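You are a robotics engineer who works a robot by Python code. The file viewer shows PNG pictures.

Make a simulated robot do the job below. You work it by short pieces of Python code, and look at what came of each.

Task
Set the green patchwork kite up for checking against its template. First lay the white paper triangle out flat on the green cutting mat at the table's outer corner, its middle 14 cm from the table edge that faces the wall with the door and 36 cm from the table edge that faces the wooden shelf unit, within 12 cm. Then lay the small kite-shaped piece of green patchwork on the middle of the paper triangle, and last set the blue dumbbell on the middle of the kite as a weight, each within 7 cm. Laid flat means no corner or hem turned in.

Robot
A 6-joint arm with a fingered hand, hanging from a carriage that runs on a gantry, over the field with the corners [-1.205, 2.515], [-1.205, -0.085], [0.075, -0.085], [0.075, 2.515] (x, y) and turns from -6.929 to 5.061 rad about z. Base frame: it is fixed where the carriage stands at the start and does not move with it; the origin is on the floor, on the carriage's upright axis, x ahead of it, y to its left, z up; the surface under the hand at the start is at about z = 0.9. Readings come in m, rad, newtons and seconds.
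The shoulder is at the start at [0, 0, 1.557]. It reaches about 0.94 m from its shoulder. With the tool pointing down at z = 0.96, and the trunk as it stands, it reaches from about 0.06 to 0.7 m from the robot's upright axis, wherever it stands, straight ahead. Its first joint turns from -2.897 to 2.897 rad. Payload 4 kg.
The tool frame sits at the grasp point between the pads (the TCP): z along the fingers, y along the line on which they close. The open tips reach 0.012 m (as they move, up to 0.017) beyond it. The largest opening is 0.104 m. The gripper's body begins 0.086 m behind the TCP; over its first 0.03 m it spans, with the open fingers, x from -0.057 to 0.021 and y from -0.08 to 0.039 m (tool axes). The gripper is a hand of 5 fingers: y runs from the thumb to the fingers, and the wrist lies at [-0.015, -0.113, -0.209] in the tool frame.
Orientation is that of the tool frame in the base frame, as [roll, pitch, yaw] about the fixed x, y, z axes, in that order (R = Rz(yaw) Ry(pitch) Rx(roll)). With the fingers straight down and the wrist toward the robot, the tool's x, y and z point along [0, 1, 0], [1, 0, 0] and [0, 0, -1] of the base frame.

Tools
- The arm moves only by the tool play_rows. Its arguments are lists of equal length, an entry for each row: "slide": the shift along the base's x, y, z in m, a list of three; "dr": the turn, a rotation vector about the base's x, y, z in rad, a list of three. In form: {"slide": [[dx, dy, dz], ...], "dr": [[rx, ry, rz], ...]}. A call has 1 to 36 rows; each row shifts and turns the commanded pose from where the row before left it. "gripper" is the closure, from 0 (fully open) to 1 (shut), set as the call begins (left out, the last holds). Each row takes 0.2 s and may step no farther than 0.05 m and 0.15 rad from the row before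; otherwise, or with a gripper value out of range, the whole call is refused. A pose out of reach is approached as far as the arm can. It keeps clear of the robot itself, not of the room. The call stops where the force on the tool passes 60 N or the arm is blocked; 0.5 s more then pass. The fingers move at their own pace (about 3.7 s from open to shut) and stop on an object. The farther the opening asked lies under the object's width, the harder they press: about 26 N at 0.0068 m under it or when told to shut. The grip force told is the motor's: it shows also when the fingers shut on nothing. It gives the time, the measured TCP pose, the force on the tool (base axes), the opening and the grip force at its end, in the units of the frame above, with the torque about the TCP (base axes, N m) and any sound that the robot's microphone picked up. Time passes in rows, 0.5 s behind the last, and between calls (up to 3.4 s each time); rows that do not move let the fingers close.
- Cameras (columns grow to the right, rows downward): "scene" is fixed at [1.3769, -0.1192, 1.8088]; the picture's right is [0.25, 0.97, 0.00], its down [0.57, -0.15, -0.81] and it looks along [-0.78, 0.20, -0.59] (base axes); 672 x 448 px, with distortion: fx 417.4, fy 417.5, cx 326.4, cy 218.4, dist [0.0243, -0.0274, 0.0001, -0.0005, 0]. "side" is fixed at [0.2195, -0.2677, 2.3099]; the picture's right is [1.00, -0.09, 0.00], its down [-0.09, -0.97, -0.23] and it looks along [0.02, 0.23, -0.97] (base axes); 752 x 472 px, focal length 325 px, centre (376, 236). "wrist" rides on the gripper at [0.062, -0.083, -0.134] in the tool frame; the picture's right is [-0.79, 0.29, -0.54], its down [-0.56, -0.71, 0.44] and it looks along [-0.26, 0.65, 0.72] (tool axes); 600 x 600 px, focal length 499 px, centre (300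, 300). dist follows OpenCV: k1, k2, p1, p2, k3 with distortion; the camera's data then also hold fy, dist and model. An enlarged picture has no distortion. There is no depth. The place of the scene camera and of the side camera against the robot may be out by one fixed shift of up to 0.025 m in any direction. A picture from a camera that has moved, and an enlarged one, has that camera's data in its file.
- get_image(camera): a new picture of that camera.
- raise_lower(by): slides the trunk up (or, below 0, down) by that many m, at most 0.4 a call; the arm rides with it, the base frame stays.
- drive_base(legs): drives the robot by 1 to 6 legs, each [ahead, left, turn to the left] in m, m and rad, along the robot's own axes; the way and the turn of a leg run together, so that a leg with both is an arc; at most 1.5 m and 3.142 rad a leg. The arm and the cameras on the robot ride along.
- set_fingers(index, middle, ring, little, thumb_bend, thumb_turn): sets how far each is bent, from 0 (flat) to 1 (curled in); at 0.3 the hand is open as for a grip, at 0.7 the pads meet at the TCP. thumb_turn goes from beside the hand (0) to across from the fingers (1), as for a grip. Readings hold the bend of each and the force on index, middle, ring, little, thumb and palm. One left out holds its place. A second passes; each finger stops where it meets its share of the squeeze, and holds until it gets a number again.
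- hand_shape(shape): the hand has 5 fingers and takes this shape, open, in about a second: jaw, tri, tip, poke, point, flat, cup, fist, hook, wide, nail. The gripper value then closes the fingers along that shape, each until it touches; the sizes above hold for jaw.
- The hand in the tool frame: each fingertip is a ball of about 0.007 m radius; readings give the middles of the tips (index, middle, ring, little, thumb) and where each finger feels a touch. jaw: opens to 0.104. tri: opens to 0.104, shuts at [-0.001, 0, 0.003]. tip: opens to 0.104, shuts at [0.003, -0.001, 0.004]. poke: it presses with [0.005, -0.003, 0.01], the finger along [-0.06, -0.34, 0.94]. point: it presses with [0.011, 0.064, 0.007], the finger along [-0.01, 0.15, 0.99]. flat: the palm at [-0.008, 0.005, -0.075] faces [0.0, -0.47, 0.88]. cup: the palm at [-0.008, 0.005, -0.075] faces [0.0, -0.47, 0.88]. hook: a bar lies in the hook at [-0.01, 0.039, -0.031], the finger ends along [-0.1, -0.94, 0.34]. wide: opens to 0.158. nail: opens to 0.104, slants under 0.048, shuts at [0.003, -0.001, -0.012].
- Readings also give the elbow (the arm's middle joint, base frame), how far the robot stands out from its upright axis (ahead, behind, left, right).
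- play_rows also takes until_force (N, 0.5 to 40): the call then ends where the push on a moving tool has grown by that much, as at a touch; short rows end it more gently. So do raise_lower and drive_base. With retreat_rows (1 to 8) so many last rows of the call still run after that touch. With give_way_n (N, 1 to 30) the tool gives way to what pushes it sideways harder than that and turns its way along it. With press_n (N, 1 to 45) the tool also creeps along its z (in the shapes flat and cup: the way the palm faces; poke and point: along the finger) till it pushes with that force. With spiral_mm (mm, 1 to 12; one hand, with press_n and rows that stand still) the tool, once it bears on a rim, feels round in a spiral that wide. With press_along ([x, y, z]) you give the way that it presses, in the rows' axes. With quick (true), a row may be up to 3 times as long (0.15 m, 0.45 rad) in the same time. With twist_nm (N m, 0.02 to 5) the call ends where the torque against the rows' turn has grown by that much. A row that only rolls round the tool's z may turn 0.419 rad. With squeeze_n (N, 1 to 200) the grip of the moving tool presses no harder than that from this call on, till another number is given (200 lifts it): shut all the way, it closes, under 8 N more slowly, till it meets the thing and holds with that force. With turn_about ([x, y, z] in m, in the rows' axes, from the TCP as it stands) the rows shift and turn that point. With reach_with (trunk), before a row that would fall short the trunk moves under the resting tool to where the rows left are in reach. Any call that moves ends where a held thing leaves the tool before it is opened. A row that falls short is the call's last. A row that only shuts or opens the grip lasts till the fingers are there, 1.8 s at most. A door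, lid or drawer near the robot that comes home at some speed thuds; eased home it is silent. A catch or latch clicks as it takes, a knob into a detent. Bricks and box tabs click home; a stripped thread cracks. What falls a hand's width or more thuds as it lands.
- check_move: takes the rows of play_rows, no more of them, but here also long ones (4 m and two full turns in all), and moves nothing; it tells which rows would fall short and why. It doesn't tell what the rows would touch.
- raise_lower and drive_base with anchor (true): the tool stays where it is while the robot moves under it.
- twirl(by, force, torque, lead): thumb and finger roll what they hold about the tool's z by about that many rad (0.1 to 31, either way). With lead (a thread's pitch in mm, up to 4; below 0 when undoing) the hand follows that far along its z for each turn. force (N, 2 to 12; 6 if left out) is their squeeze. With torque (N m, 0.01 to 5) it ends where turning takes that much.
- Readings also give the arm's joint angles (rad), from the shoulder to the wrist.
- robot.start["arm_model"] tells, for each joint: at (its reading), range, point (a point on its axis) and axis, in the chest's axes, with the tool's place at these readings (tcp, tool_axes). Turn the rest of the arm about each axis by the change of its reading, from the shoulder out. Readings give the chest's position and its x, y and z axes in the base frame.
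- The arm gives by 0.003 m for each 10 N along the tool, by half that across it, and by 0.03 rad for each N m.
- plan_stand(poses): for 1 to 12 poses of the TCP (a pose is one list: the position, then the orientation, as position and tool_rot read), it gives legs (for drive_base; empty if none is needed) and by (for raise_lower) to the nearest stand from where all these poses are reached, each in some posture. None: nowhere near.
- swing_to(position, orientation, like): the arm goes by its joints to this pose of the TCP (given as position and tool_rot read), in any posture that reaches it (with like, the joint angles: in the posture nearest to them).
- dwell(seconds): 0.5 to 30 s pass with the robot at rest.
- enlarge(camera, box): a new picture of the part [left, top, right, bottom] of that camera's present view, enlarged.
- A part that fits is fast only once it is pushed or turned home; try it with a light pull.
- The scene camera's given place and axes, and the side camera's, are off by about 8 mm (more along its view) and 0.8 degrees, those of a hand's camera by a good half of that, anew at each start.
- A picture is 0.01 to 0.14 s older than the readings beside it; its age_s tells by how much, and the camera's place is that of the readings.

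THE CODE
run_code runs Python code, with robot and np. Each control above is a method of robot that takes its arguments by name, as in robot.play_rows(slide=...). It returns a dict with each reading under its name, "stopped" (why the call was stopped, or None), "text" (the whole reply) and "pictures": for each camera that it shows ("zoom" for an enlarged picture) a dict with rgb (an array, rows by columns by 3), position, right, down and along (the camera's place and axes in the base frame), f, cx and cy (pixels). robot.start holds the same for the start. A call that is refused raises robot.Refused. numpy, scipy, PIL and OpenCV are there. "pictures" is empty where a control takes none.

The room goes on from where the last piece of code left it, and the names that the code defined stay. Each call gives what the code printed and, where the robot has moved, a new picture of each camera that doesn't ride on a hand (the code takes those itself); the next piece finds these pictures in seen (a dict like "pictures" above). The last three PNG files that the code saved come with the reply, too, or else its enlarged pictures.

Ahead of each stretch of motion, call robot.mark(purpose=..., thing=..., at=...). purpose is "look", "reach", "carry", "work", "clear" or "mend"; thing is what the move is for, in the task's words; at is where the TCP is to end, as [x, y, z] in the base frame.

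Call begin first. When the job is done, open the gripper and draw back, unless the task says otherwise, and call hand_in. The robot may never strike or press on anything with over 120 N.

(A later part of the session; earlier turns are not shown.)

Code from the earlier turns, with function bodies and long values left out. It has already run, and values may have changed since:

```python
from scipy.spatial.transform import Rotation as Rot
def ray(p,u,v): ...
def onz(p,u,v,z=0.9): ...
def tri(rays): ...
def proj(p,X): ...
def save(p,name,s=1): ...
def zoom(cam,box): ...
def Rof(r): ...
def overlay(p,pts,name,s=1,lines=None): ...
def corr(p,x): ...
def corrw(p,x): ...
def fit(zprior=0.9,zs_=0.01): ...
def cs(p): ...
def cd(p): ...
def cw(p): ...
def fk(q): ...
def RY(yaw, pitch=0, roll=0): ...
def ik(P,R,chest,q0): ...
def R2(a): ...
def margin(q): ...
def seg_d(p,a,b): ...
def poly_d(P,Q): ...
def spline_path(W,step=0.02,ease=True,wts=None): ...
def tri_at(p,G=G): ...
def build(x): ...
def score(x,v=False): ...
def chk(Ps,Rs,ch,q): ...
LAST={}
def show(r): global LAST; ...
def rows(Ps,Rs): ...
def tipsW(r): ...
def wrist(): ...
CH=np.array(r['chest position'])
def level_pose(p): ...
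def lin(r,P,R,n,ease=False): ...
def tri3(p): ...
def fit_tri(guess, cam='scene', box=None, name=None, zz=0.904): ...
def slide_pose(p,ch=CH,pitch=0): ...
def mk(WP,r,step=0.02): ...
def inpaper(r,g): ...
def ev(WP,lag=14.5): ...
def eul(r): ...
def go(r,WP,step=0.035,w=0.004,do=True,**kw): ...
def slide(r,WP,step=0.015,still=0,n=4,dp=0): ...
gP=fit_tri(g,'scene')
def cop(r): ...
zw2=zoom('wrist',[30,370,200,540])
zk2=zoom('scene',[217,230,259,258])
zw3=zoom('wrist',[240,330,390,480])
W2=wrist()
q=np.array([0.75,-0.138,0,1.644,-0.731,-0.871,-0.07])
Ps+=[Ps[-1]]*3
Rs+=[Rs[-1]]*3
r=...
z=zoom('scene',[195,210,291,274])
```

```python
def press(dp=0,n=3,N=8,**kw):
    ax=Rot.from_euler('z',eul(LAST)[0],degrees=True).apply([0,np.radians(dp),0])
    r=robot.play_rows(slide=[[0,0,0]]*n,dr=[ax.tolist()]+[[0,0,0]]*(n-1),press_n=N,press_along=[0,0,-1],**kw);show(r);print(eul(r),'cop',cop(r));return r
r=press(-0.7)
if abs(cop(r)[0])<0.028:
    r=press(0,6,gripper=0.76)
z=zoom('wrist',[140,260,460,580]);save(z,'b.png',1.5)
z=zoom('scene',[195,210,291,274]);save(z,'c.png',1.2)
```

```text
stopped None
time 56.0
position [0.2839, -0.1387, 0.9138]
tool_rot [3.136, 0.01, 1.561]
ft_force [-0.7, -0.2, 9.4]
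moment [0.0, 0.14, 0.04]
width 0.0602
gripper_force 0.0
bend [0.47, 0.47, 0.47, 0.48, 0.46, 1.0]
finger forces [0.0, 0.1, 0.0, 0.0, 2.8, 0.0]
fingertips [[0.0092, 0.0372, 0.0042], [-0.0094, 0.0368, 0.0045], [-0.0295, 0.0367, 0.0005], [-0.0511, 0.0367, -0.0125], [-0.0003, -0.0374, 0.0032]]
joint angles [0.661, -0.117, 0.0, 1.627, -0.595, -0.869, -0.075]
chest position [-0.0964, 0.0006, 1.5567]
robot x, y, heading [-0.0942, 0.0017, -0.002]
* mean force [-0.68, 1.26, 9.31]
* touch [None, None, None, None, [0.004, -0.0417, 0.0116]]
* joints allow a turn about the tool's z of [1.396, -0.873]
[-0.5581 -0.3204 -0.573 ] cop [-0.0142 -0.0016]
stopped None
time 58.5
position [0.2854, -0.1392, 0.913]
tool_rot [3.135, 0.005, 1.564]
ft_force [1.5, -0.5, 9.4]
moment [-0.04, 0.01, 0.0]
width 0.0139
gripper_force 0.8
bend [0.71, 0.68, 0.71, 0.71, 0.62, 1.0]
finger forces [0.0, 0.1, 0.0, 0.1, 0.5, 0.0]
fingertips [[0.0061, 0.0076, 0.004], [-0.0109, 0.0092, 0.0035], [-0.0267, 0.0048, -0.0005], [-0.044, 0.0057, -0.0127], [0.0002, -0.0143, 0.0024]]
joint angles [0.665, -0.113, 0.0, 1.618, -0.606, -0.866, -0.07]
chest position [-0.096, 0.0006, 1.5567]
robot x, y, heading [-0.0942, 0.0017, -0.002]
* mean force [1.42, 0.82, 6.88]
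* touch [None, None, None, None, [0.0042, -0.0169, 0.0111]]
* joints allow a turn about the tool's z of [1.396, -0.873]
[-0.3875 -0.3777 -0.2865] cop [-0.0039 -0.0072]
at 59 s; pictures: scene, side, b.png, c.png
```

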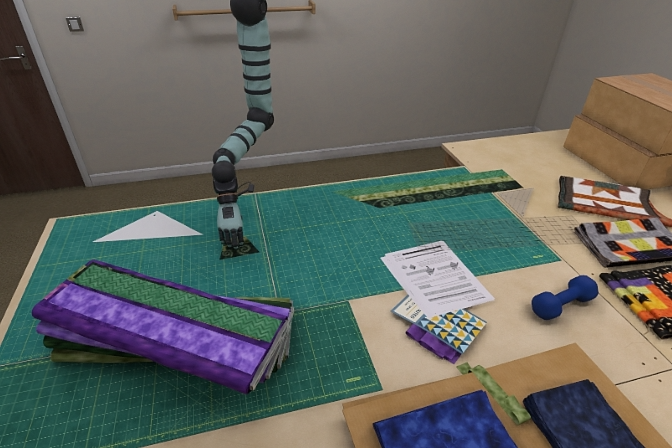

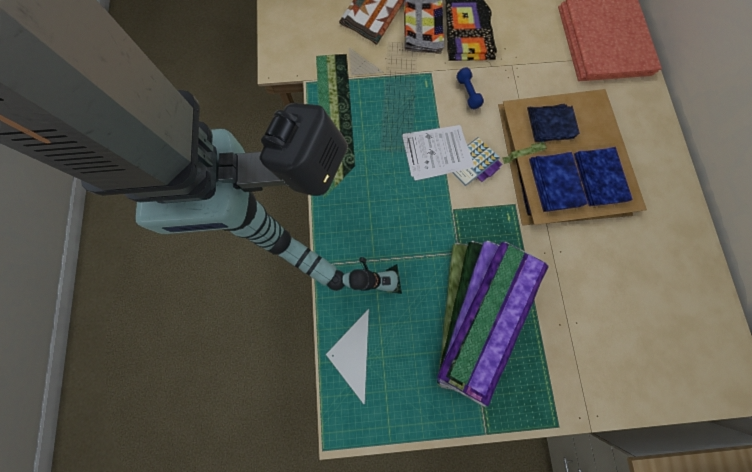

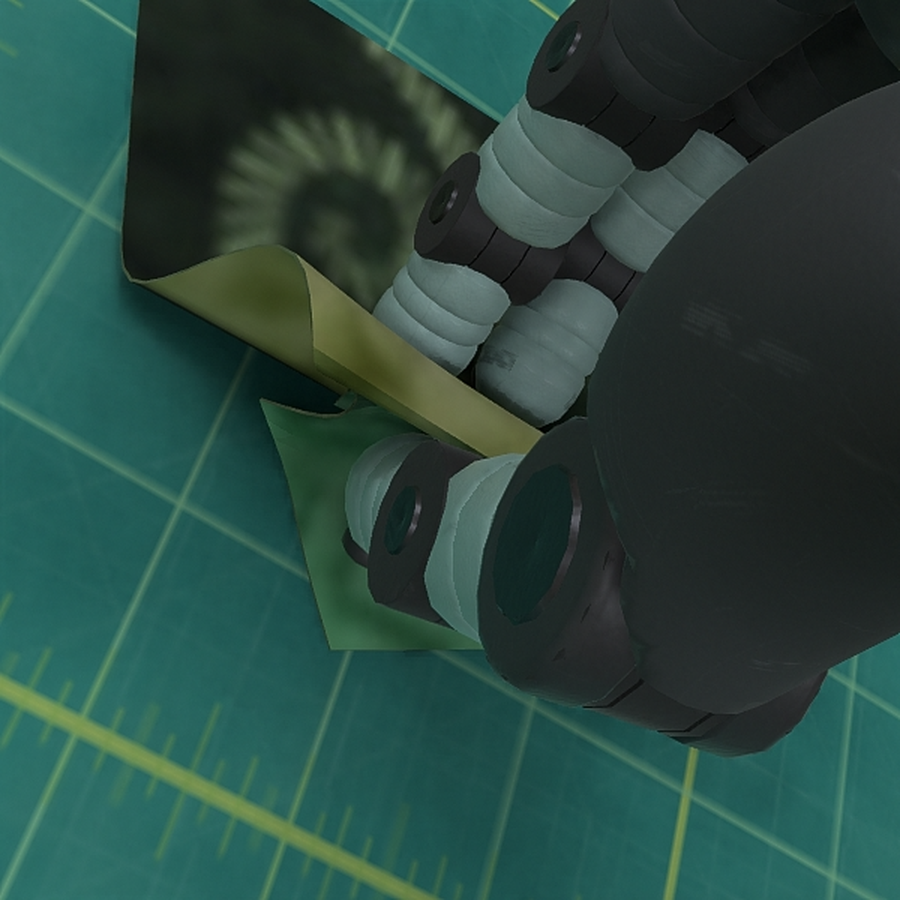

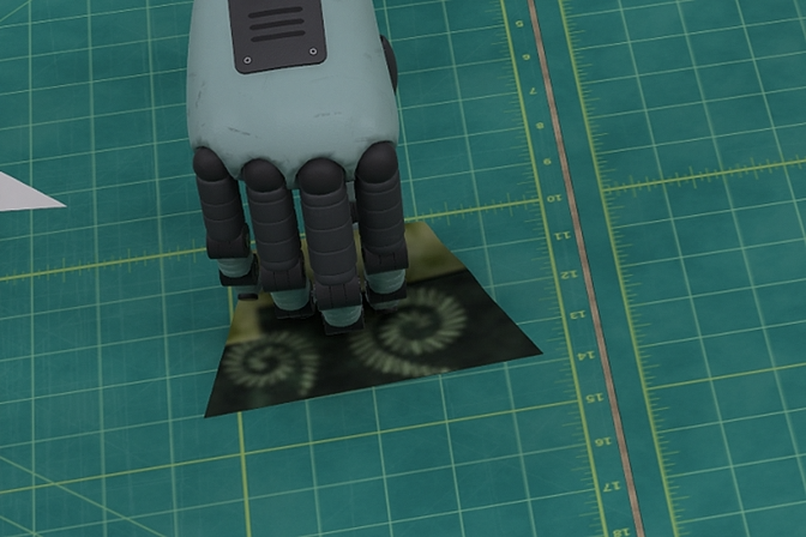

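```python
r=press(0,4,N=5,gripper=1,squeeze_n=10)
z=zoom('wrist',[140,260,460,580]);save(z,'a.png',1.2)
robot.mark(purpose='carry',thing='kite-shaped piece of green patchwork',at=[0.10,-0.428,0.917])
r=robot.play_rows(slide=[[0,0,0.005],[0,0,0.008],[0,0,0.01],[0,-0.001,0.011],[-0.001,-0.002,0.008]],dr=[[0,0,0]]*5);show(r)
z=zoom('wrist',[100,240,460,600]);save(z,'b.png',1.5)
z=zoom('scene',[195,210,291,274]);save(z,'c.png',1.2)
```

```text
stopped None
time 60.0
position [0.2834, -0.1386, 0.9126]
tool_rot [3.136, 0.002, 1.563]
ft_force [0.8, 0.6, 6.5]
moment [0.05, -0.03, 0.03]
width 0.0056
gripper_force 9.9
bend [0.71, 0.71, 0.71, 0.72, 0.66, 1.0]
finger forces [0.0, 0.1, 0.0, 0.1, 0.0, 0.1]
fingertips [[0.006, 0.0052, 0.0026], [-0.01, 0.0049, 0.0029], [-0.0258, 0.0031, 0.0007], [-0.0441, 0.0032, -0.0121], [0.0, -0.0099, 0.0026]]
joint angles [0.67, -0.115, 0.0, 1.621, -0.613, -0.869, -0.063]
chest position [-0.0963, 0.0006, 1.5567]
robot x, y, heading [-0.0942, 0.0017, -0.002]
* mean force [1.05, 0.07, 5.34]
* joints allow a turn about the tool's z of [1.396, -0.873]
[-0.4461 -0.3204 -0.1146] cop [0.0033 0.0092]
stopped None
time 61.5
position [0.2817, -0.1393, 0.9538]
tool_rot [3.136, 0.002, 1.563]
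ft_force [0.0, 0.3, 0.4]
moment [0.01, -0.01, 0.01]
width 0.0024
gripper_force 9.6
bend [0.7, 0.71, 0.71, 0.72, 0.67, 1.0]
finger forces [0.1, 0.0, 0.0, 0.0, 0.0, 0.0]
fingertips [[0.0059, 0.0047, 0.0039], [-0.0098, 0.0048, 0.0022], [-0.0255, 0.0006, 0.0016], [-0.0428, 0.0012, -0.0119], [0.0, -0.0099, 0.0026]]
joint angles [0.702, -0.119, 0.0, 1.756, -0.752, -0.97, 0.073]
chest position [-0.0965, 0.0006, 1.5567]
robot x, y, heading [-0.0942, 0.0017, -0.002]
* joints allow a turn about the tool's z of [1.222, -0.524]
at 62 s; pictures: scene, side, a.png, b.png, c.png
```

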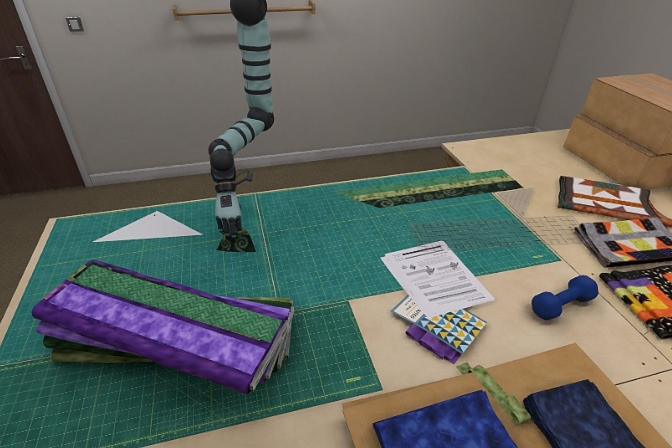

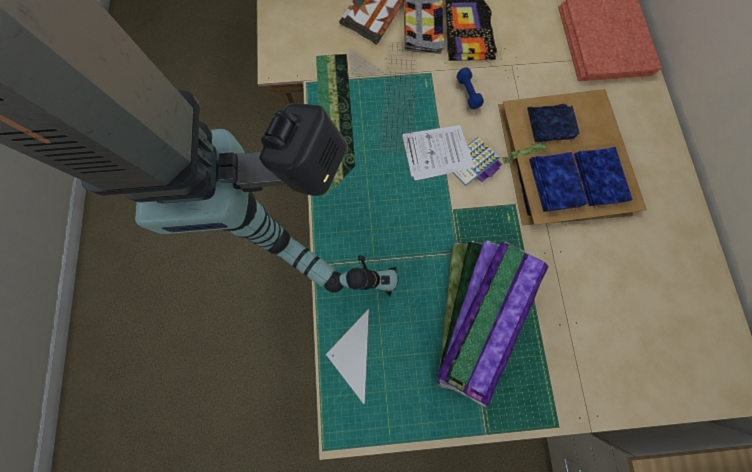

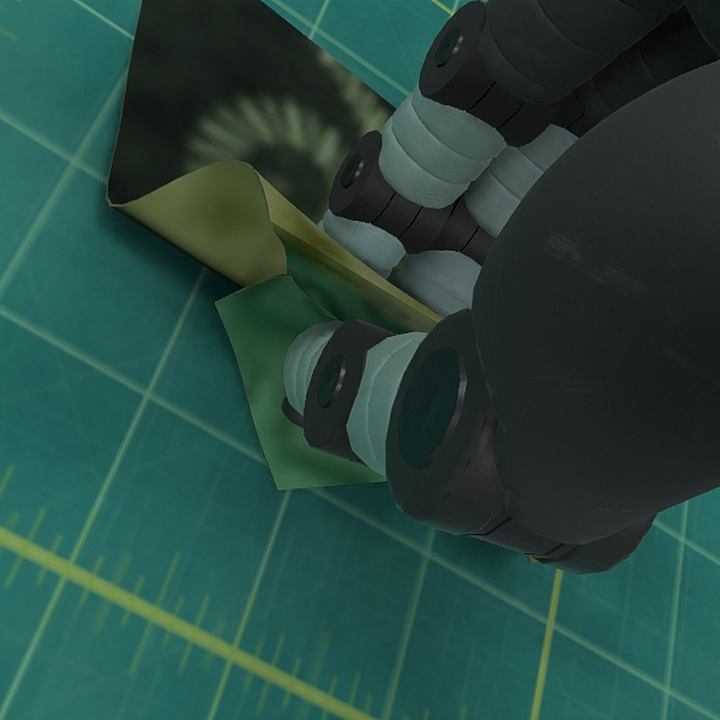

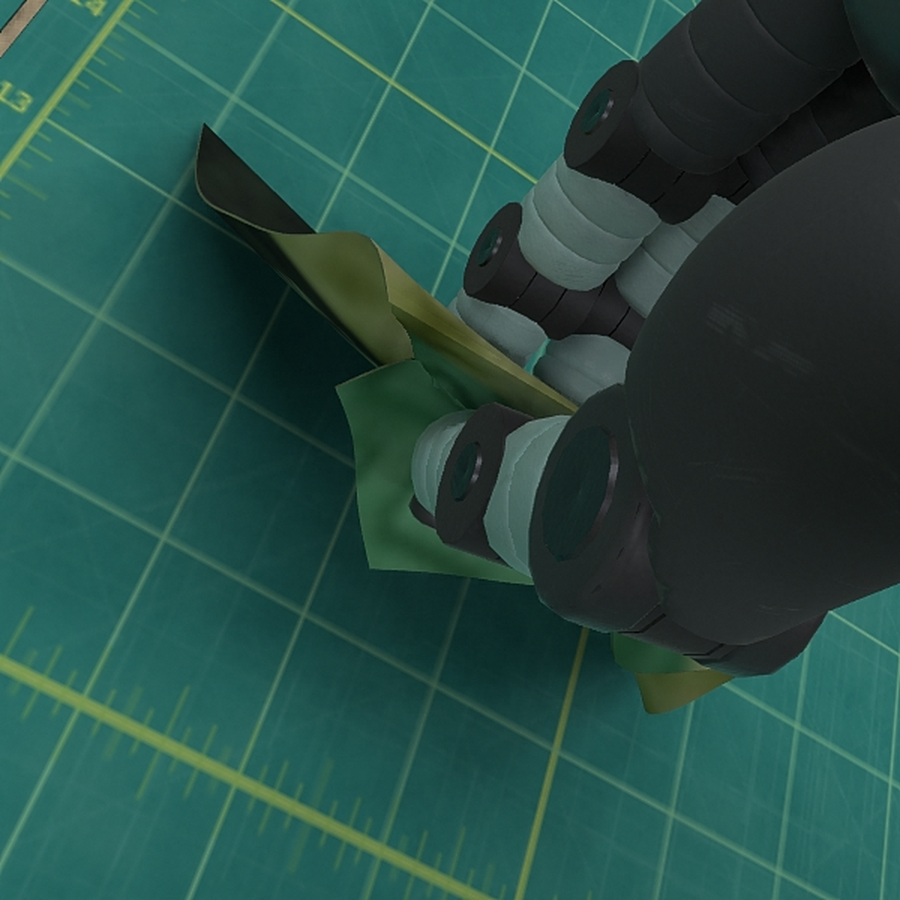

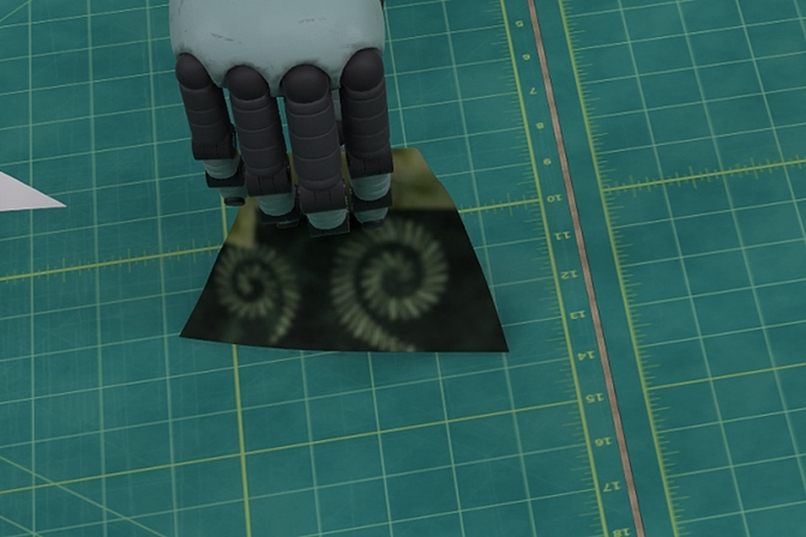

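```python
e=eul(r);pr=(e[1],e[2])
WP=[(0.265,-0.185,0.979,-5,*pr),(0.195,-0.34,0.985,-20,*pr),(0.138,-0.417,0.972,-19,*pr),(0.108,-0.428,0.955,-14,*pr),(0.079,-0.426,0.933,-10,*pr),(0.071,-0.425,0.920,-9,*pr)]
go(r,WP,step=0.02,w=0.002,do=False)
r=go(r,WP,step=0.02,w=0.002)
z=wrist();save(z,'a.png',1.5)
z=zoom('scene',[85,175,215,262]);save(z,'b.png',1.5)
z=zoom('side',[295,310,435,398]);save(z,'c.png',1.2)
```

```text
23 rows; zmin 0.92 every row is in reach
fingertips at the last pose, as now bent (base frame): [[0.076, -0.421, 0.915], [0.073, -0.437, 0.916], [0.067, -0.452, 0.918], [0.065, -0.469, 0.931], [0.061, -0.424, 0.917]]
[[  0.2817  -0.1393   0.9538  -0.4461  -0.3204  -0.1146]
 [  0.2798  -0.1446   0.9571  -0.9599  -0.3204  -0.1146]
 [  0.2758  -0.1559   0.964   -2.0573  -0.3204  -0.1146]
 [  0.2698  -0.1721   0.973   -3.6692  -0.3204  -0.1146]
 [  0.2636  -0.1885   0.9804  -5.3741  -0.3204  -0.1146]
 [  0.2571  -0.2053   0.9855  -7.1909  -0.3204  -0.1146]
 [  0.2501  -0.2224   0.9888  -9.0808  -0.3204  -0.1146]
 [  0.2428  -0.2397   0.9904 -10.9974  -0.3204  -0.1146]
 [  0.2351  -0.2573   0.9907 -12.8945  -0.3204  -0.1146]
 [  0.2269  -0.2752   0.99   -14.7256  -0.3204  -0.1146]
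 [  0.2184  -0.2932   0.9888 -16.4445  -0.3204  -0.1146]
 [  0.2095  -0.3114   0.9872 -18.0049  -0.3204  -0.1146]
 [  0.2003  -0.3298   0.9857 -19.3604  -0.3204  -0.1146]
 [  0.1906  -0.3484   0.9845 -20.4631  -0.3204  -0.1146]
 [  0.1804  -0.3667   0.9836 -21.2165  -0.3204  -0.1146]
 [  0.1695  -0.3839   0.9821 -21.4691  -0.3204  -0.1146]
 [  0.1575  -0.3994   0.9795 -21.0664  -0.3204  -0.1146]
 [  0.1444  -0.4123   0.9749 -19.8539  -0.3204  -0.1146]
 [  0.1298  -0.4217   0.9677 -17.7033  -0.3204  -0.1146]
 [  0.1139  -0.4272   0.9585 -14.9672  -0.3204  -0.1146]
 [  0.0972  -0.4281   0.9485 -12.394   -0.3204  -0.1146]
 [  0.0821  -0.4264   0.9366 -10.3897  -0.3204  -0.1146]
 [  0.0742  -0.4254   0.9257  -9.3946  -0.3204  -0.1146]
 [  0.071   -0.425    0.92    -9.      -0.3204  -0.1146]]
[0.71 0.69 0.64 0.57 0.51 0.46 0.43 0.41 0.39 0.39 0.39 0.38 0.38 0.37
 0.36 0.34 0.32 0.29 0.26 0.23 0.2  0.19 0.21 0.22]
23 rows; zmin 0.92 every row is in reach
fingertips at the last pose, as now bent (base frame): [[0.076, -0.421, 0.915], [0.073, -0.437, 0.916], [0.067, -0.452, 0.918], [0.065, -0.469, 0.931], [0.061, -0.424, 0.917]]
stopped None
time 66.5
position [0.0705, -0.426, 0.9211]
tool_rot [-3.139, 0.003, 1.412]
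ft_force [0.1, -0.7, 1.3]
moment [0.02, -0.01, -0.04]
width 0.0024
gripper_force 10.1
bend [0.7, 0.71, 0.71, 0.72, 0.67, 1.0]
finger forces [0.0, 0.0, 0.0, 0.0, 0.0, 0.0]
fingertips [[0.0059, 0.0047, 0.0039], [-0.0098, 0.0048, 0.0022], [-0.0255, 0.0006, 0.0016], [-0.0428, 0.0012, -0.0119], [0.0, -0.0099, 0.0026]]
joint angles [1.621, 0.335, 0.0, 1.059, -1.239, -0.888, -0.284]
chest position [-0.0965, 0.0006, 1.5567]
robot x, y, heading [-0.0942, 0.0017, -0.002]
* joints allow a turn about the tool's z of [2.967, -0.698]
at 66 s; pictures: scene, side, a.png, b.png, c.png
```

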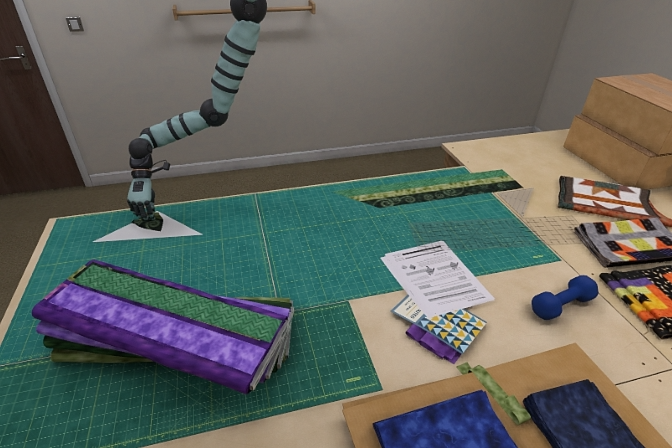

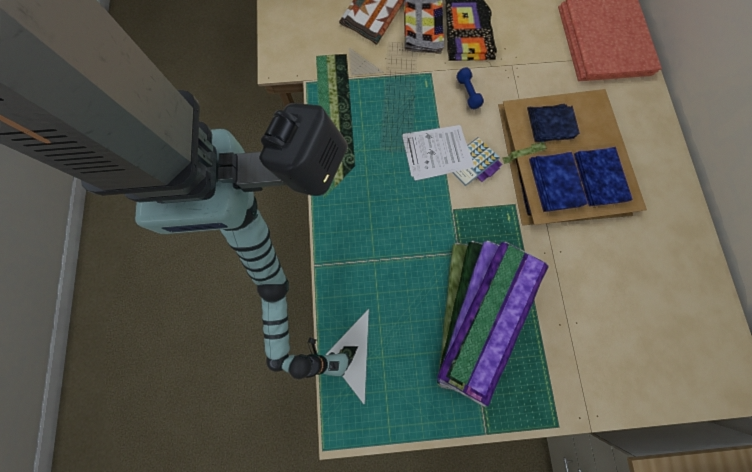

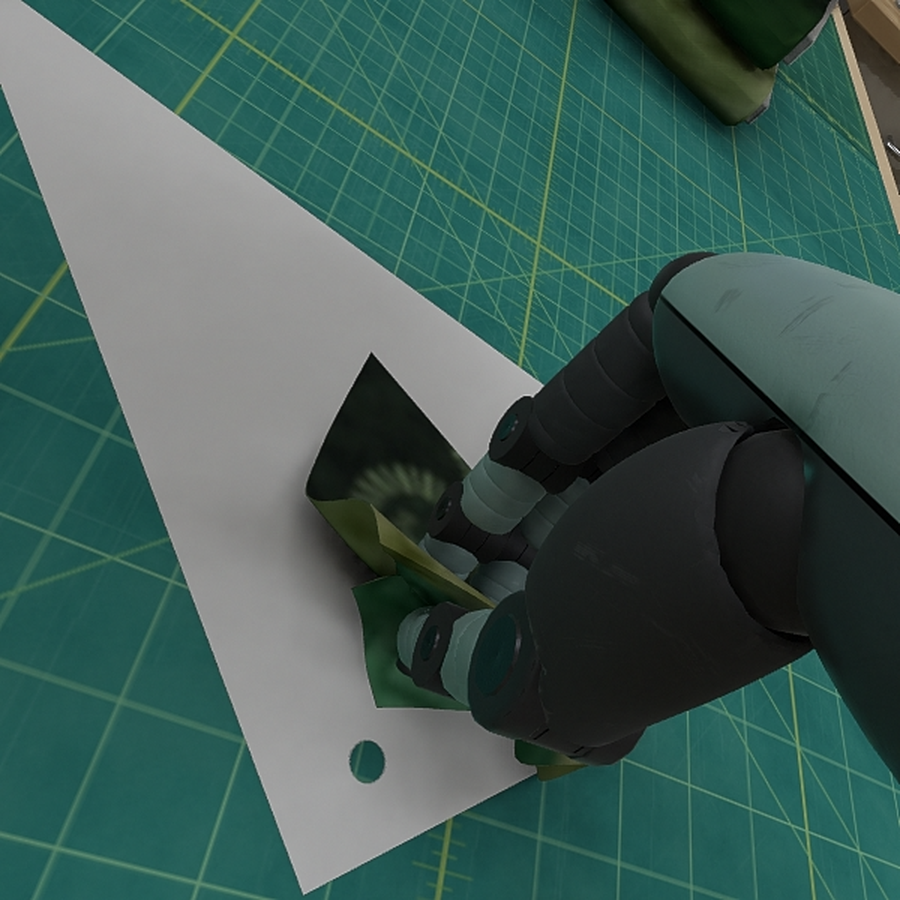

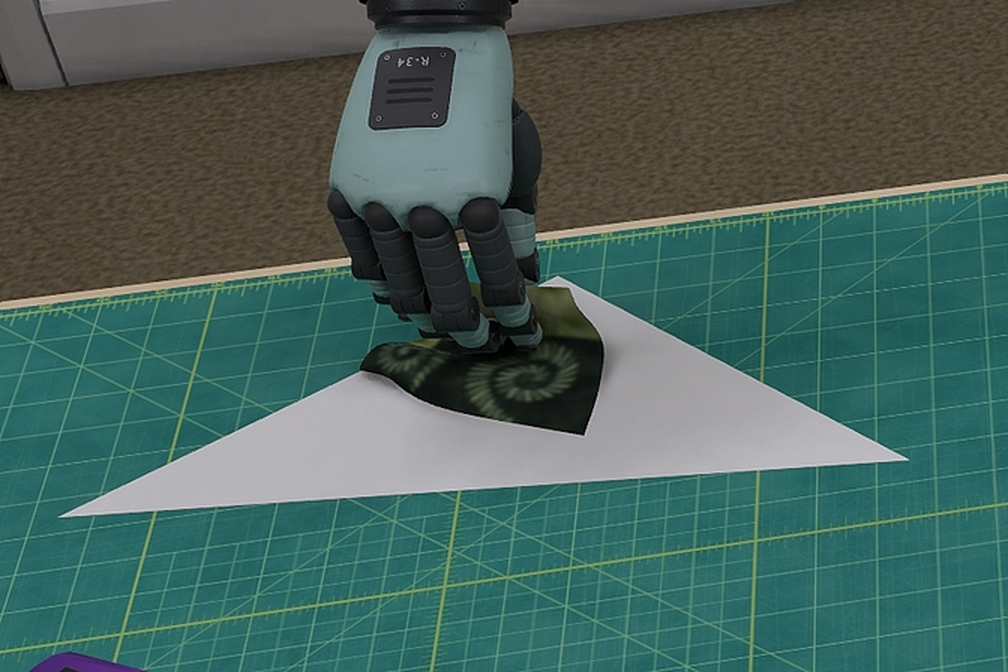

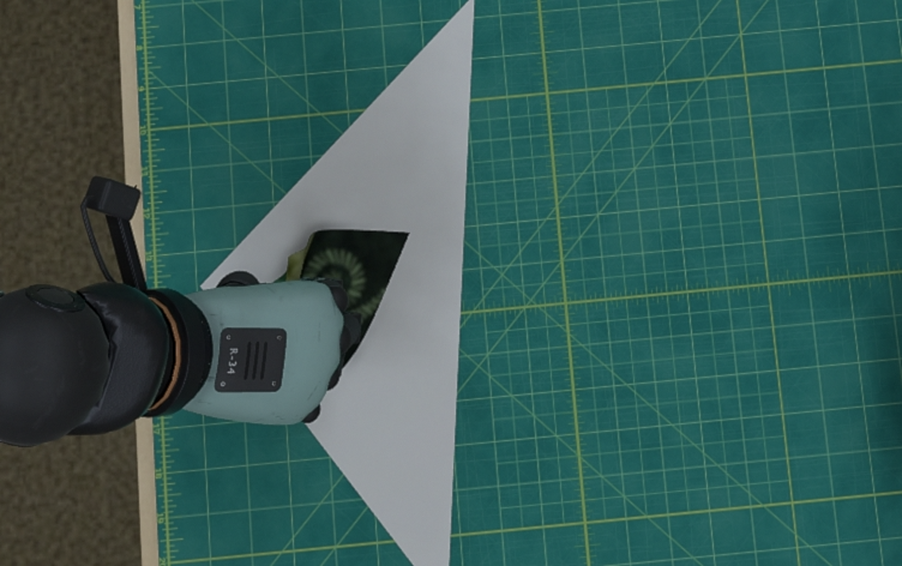

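```python
za=zoom('scene',[120,205,170,238]);save(za,'a.png',1.5)
zb=zoom('wrist',[290,420,450,580]);save(zb,'b.png',1.3)
zc=zoom('side',[320,340,376,385]);save(zc,'c.png',1.3)
w=wrist();print(onz(cw(w),371/1.5,353/1.5,0.906))
```

```text
[ 0.1372 -0.394   0.906 ]
at 66 s; pictures: a.png, b.png, c.png
```

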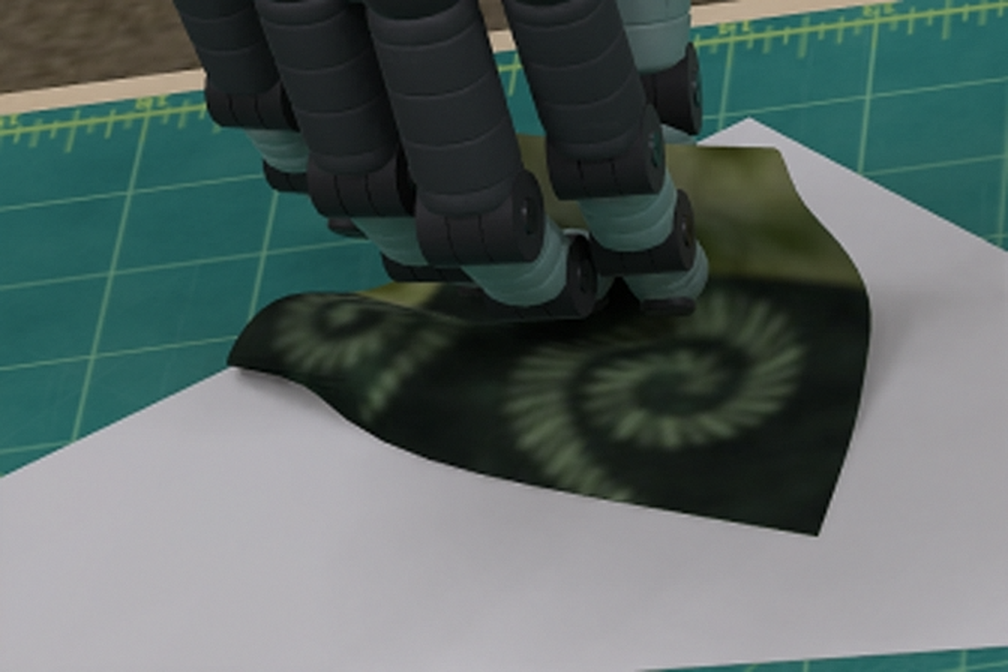

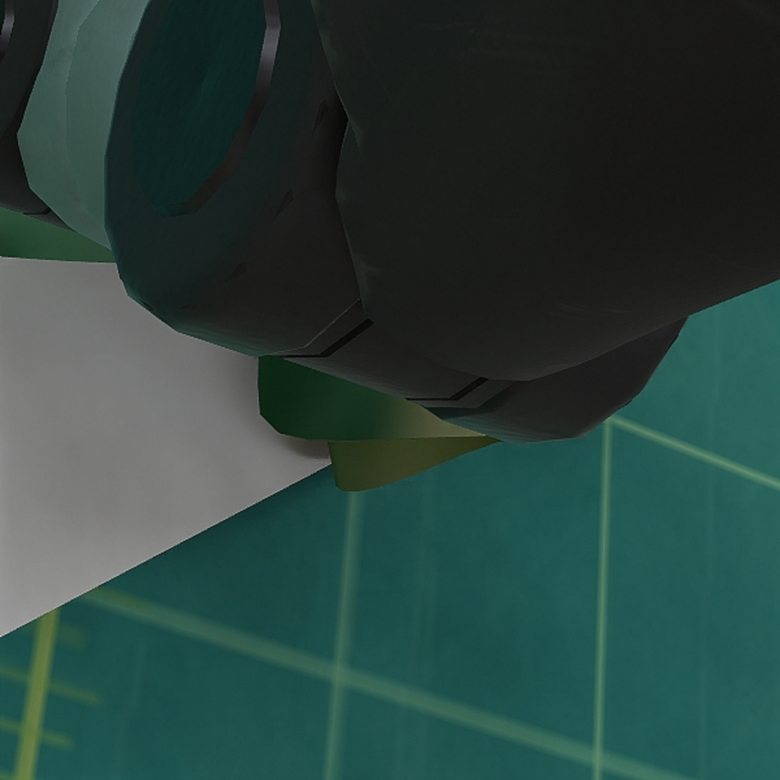

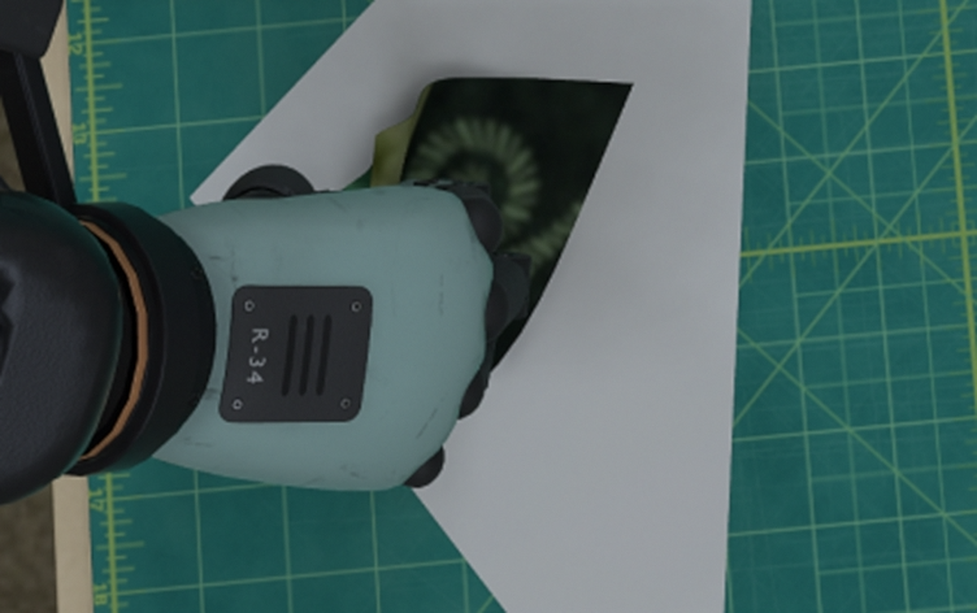

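```python
print(onz(cs(za),228/1.5,362/1.5,0.906),onz(cs(za),818/1.5,536/1.5,0.906))
r=robot.play_rows(slide=[[-0.002,0.003,0],[-0.004,0.005,-0.0005],[-0.004,0.005,-0.0005],[-0.002,0.002,-0.001]],dr=[[0,0,0]]*4);show(r)
za=zoom('scene',[120,205,170,238]);save(za,'a.png',1.5)
w=wrist();save(w,'b.png',1.5)
```

```text
[ 0.0641 -0.4999  0.906 ] [ 0.1406 -0.3961  0.906 ]
stopped None
time 67.6
position [0.0578, -0.4108, 0.9155]
tool_rot [-3.139, 0.003, 1.412]
ft_force [0.0, 0.3, -0.3]
moment [-0.01, 0.01, -0.01]
width 0.0024
gripper_force 9.6
bend [0.7, 0.71, 0.71, 0.72, 0.67, 1.0]
finger forces [0.1, 0.1, 0.0, 0.0, 0.1, 0.0]
fingertips [[0.0059, 0.0047, 0.0039], [-0.0098, 0.0048, 0.0022], [-0.0255, 0.0006, 0.0016], [-0.0428, 0.0012, -0.0119], [0.0, -0.0099, 0.0026]]
joint angles [1.658, 0.293, 0.0, 1.108, -1.279, -0.897, -0.278]
chest position [-0.0966, 0.0007, 1.5567]
robot x, y, heading [-0.0942, 0.0017, -0.002]
* joints allow a turn about the tool's z of [2.269, -0.873]
at 68 s; pictures: scene, side, a.png, b.png
```

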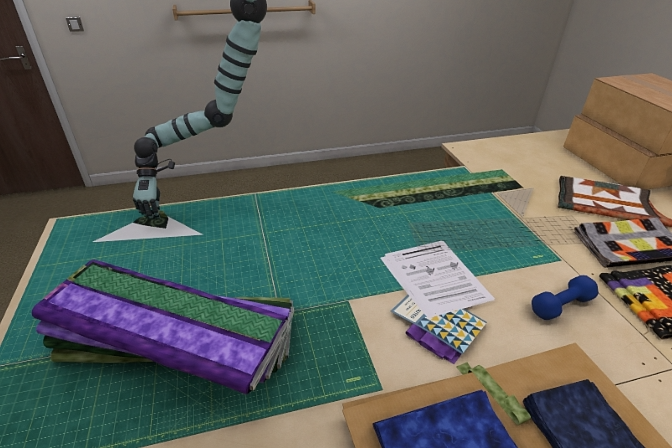

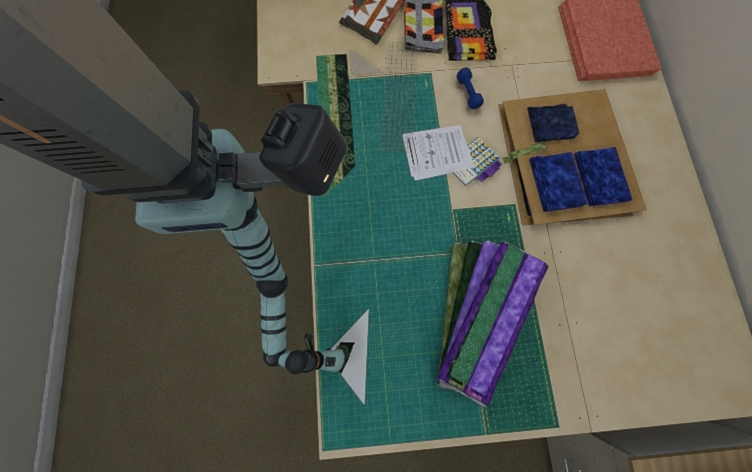

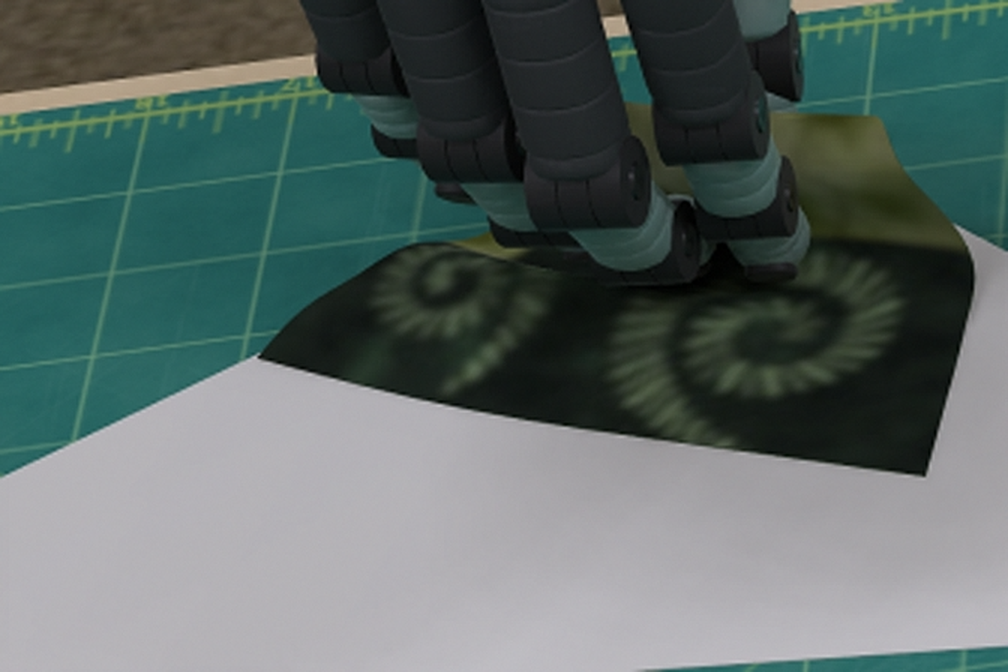

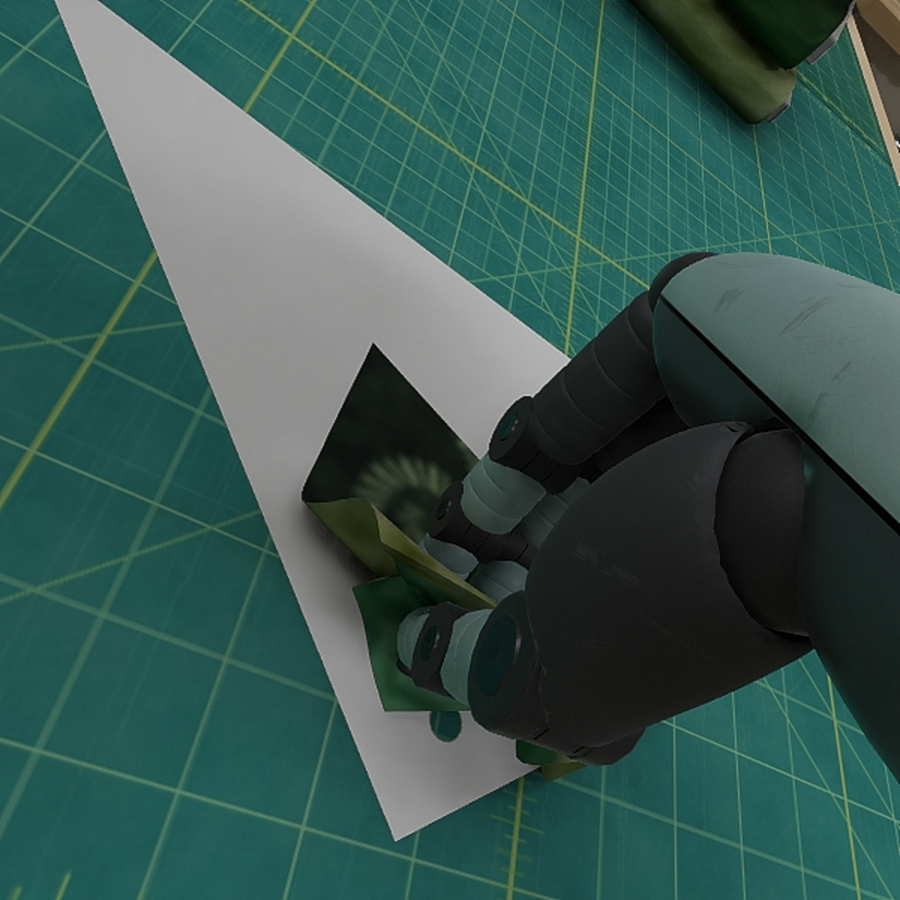

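```python
robot.mark(purpose='work',thing='kite-shaped piece of green patchwork',at=[0.072,-0.414,0.915])
r=press(0,3,N=4)
r=robot.play_rows(slide=[[0.0013,-0.0003,0]]*6,dr=[[0,0,0]]*6,gripper=0.66,press_n=4,press_along=[0,0,-1]);show(r);print(eul(r),cop(r))
za=zoom('scene',[105,195,195,255]);overlay(cs(za),[],'a.png',1.5,[tri3(gP)])
w=wrist();save(w,'b.png',1.5)
```

```text
stopped None
time 68.4
position [0.0575, -0.4119, 0.9135]
tool_rot [-3.139, 0.003, 1.414]
ft_force [0.0, 0.9, 5.2]
moment [0.03, -0.01, -0.03]
width 0.0024
gripper_force 10.0
bend [0.7, 0.71, 0.71, 0.72, 0.67, 1.0]
finger forces [0.1, 0.1, 0.1, 0.0, 0.1, 0.1]
fingertips [[0.0059, 0.0047, 0.0039], [-0.0098, 0.0048, 0.0022], [-0.0255, 0.0006, 0.0016], [-0.0428, 0.0012, -0.0119], [0.0009, -0.0112, 0.0019]]
joint angles [1.656, 0.293, 0.0, 1.1, -1.269, -0.894, -0.291]
chest position [-0.0965, 0.0006, 1.5568]
robot x, y, heading [-0.0942, 0.0017, -0.002]
* mean force [0.08, 0.58, 1.24]
* joints allow a turn about the tool's z of [2.269, -0.698]
[-8.9842  0.1485 -0.1719] cop [0.0073 0.0186]
stopped None
time 70.2
position [0.0654, -0.4147, 0.913]
tool_rot [3.138, 0.005, 1.414]
ft_force [1.0, -0.4, 3.2]
moment [-0.01, -0.08, 0.01]
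width 0.0296
gripper_force 3.2
bend [0.59, 0.59, 0.6, 0.6, 0.63, 1.0]
finger forces [0.0, 0.0, 0.0, 0.0, 0.0, 0.0]
fingertips [[0.0077, 0.0217, 0.003], [-0.0106, 0.0217, 0.0026], [-0.0281, 0.0219, -0.0006], [-0.0478, 0.0215, -0.0126], [0.0011, -0.0108, -0.0006]]
joint angles [1.639, 0.297, 0.0, 1.091, -1.246, -0.883, -0.298]
chest position [-0.0963, 0.0005, 1.5567]
robot x, y, heading [-0.0942, 0.0017, -0.002]
* joints allow a turn about the tool's z of [2.269, -0.698]
[-8.9827 -0.2058 -0.2865] [ 0.0213 -0.0016]
at 71 s; pictures: scene, side, a.png, b.png
```

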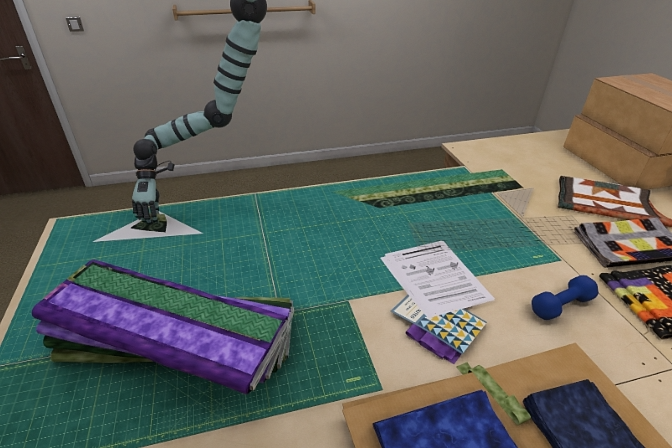

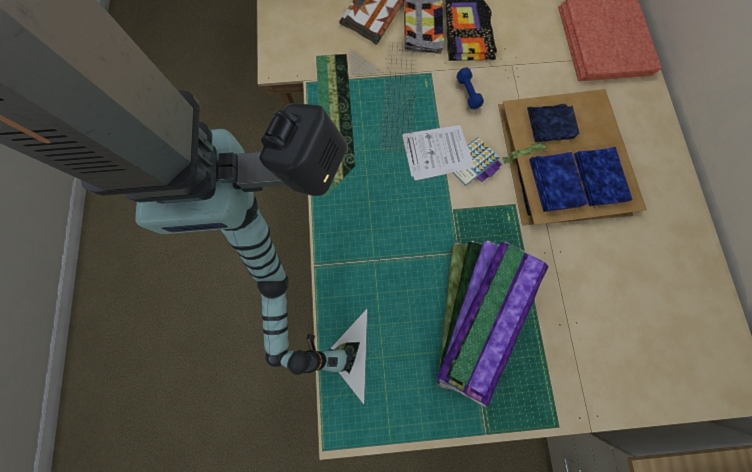

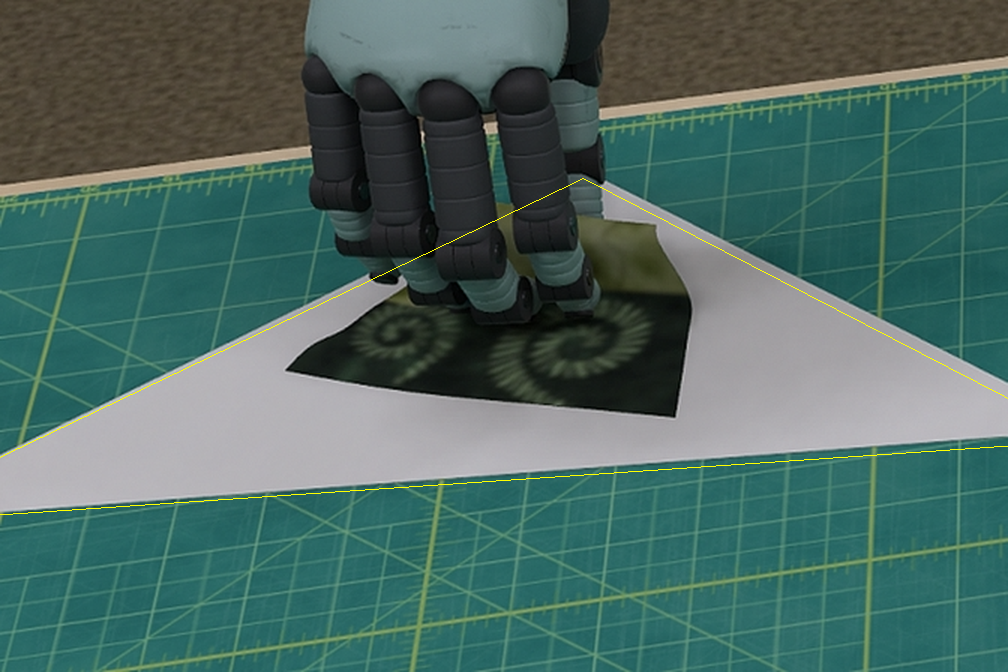

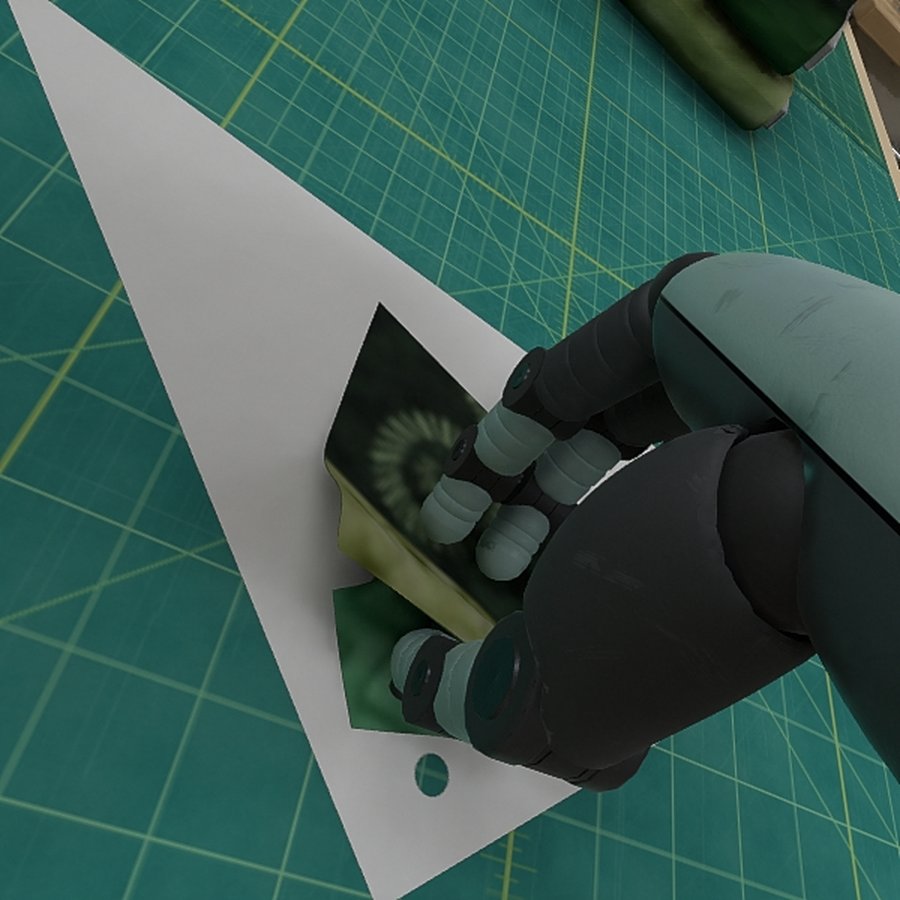

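```python
r=robot.play_rows(slide=[[0.001,0,0]]*8+[[0,0,0]]*2,dr=[[0,0,0]]*10,gripper=0.27,press_n=4,press_along=[0,0,-1]);show(r);print(eul(r),cop(r))
za=zoom('scene',[105,195,195,255]);overlay(cs(za),[],'a.png',1.5,[tri3(gP)])
w=wrist();save(w,'b.png',1.5)
```

```text
stopped None
time 73.0
position [0.0741, -0.4134, 0.9149]
tool_rot [3.138, 0.007, 1.414]
ft_force [0.2, -0.6, 5.5]
moment [-0.05, -0.09, 0.03]
width 0.0656
gripper_force 1.1
bend [0.46, 0.45, 0.5, 0.5, 0.44, 1.0]
finger forces [0.1, 0.0, 0.1, 0.0, 0.1, 0.1]
fingertips [[0.0089, 0.038, 0.0038], [-0.0101, 0.0388, 0.0047], [-0.03, 0.033, 0.0011], [-0.0497, 0.0332, -0.0114], [-0.0001, -0.0402, 0.0039]]
joint angles [1.616, 0.297, 0.0, 1.096, -1.23, -0.88, -0.291]
chest position [-0.0964, 0.0004, 1.5567]
robot x, y, heading [-0.0942, 0.0017, -0.002]
* mean force [0.16, -0.44, 3.61]
* joints allow a turn about the tool's z of [2.443, -0.698]
[-8.9823 -0.2058 -0.4011] [ 0.0244 -0.0124]
at 73 s; pictures: scene, side, a.png, b.png
```

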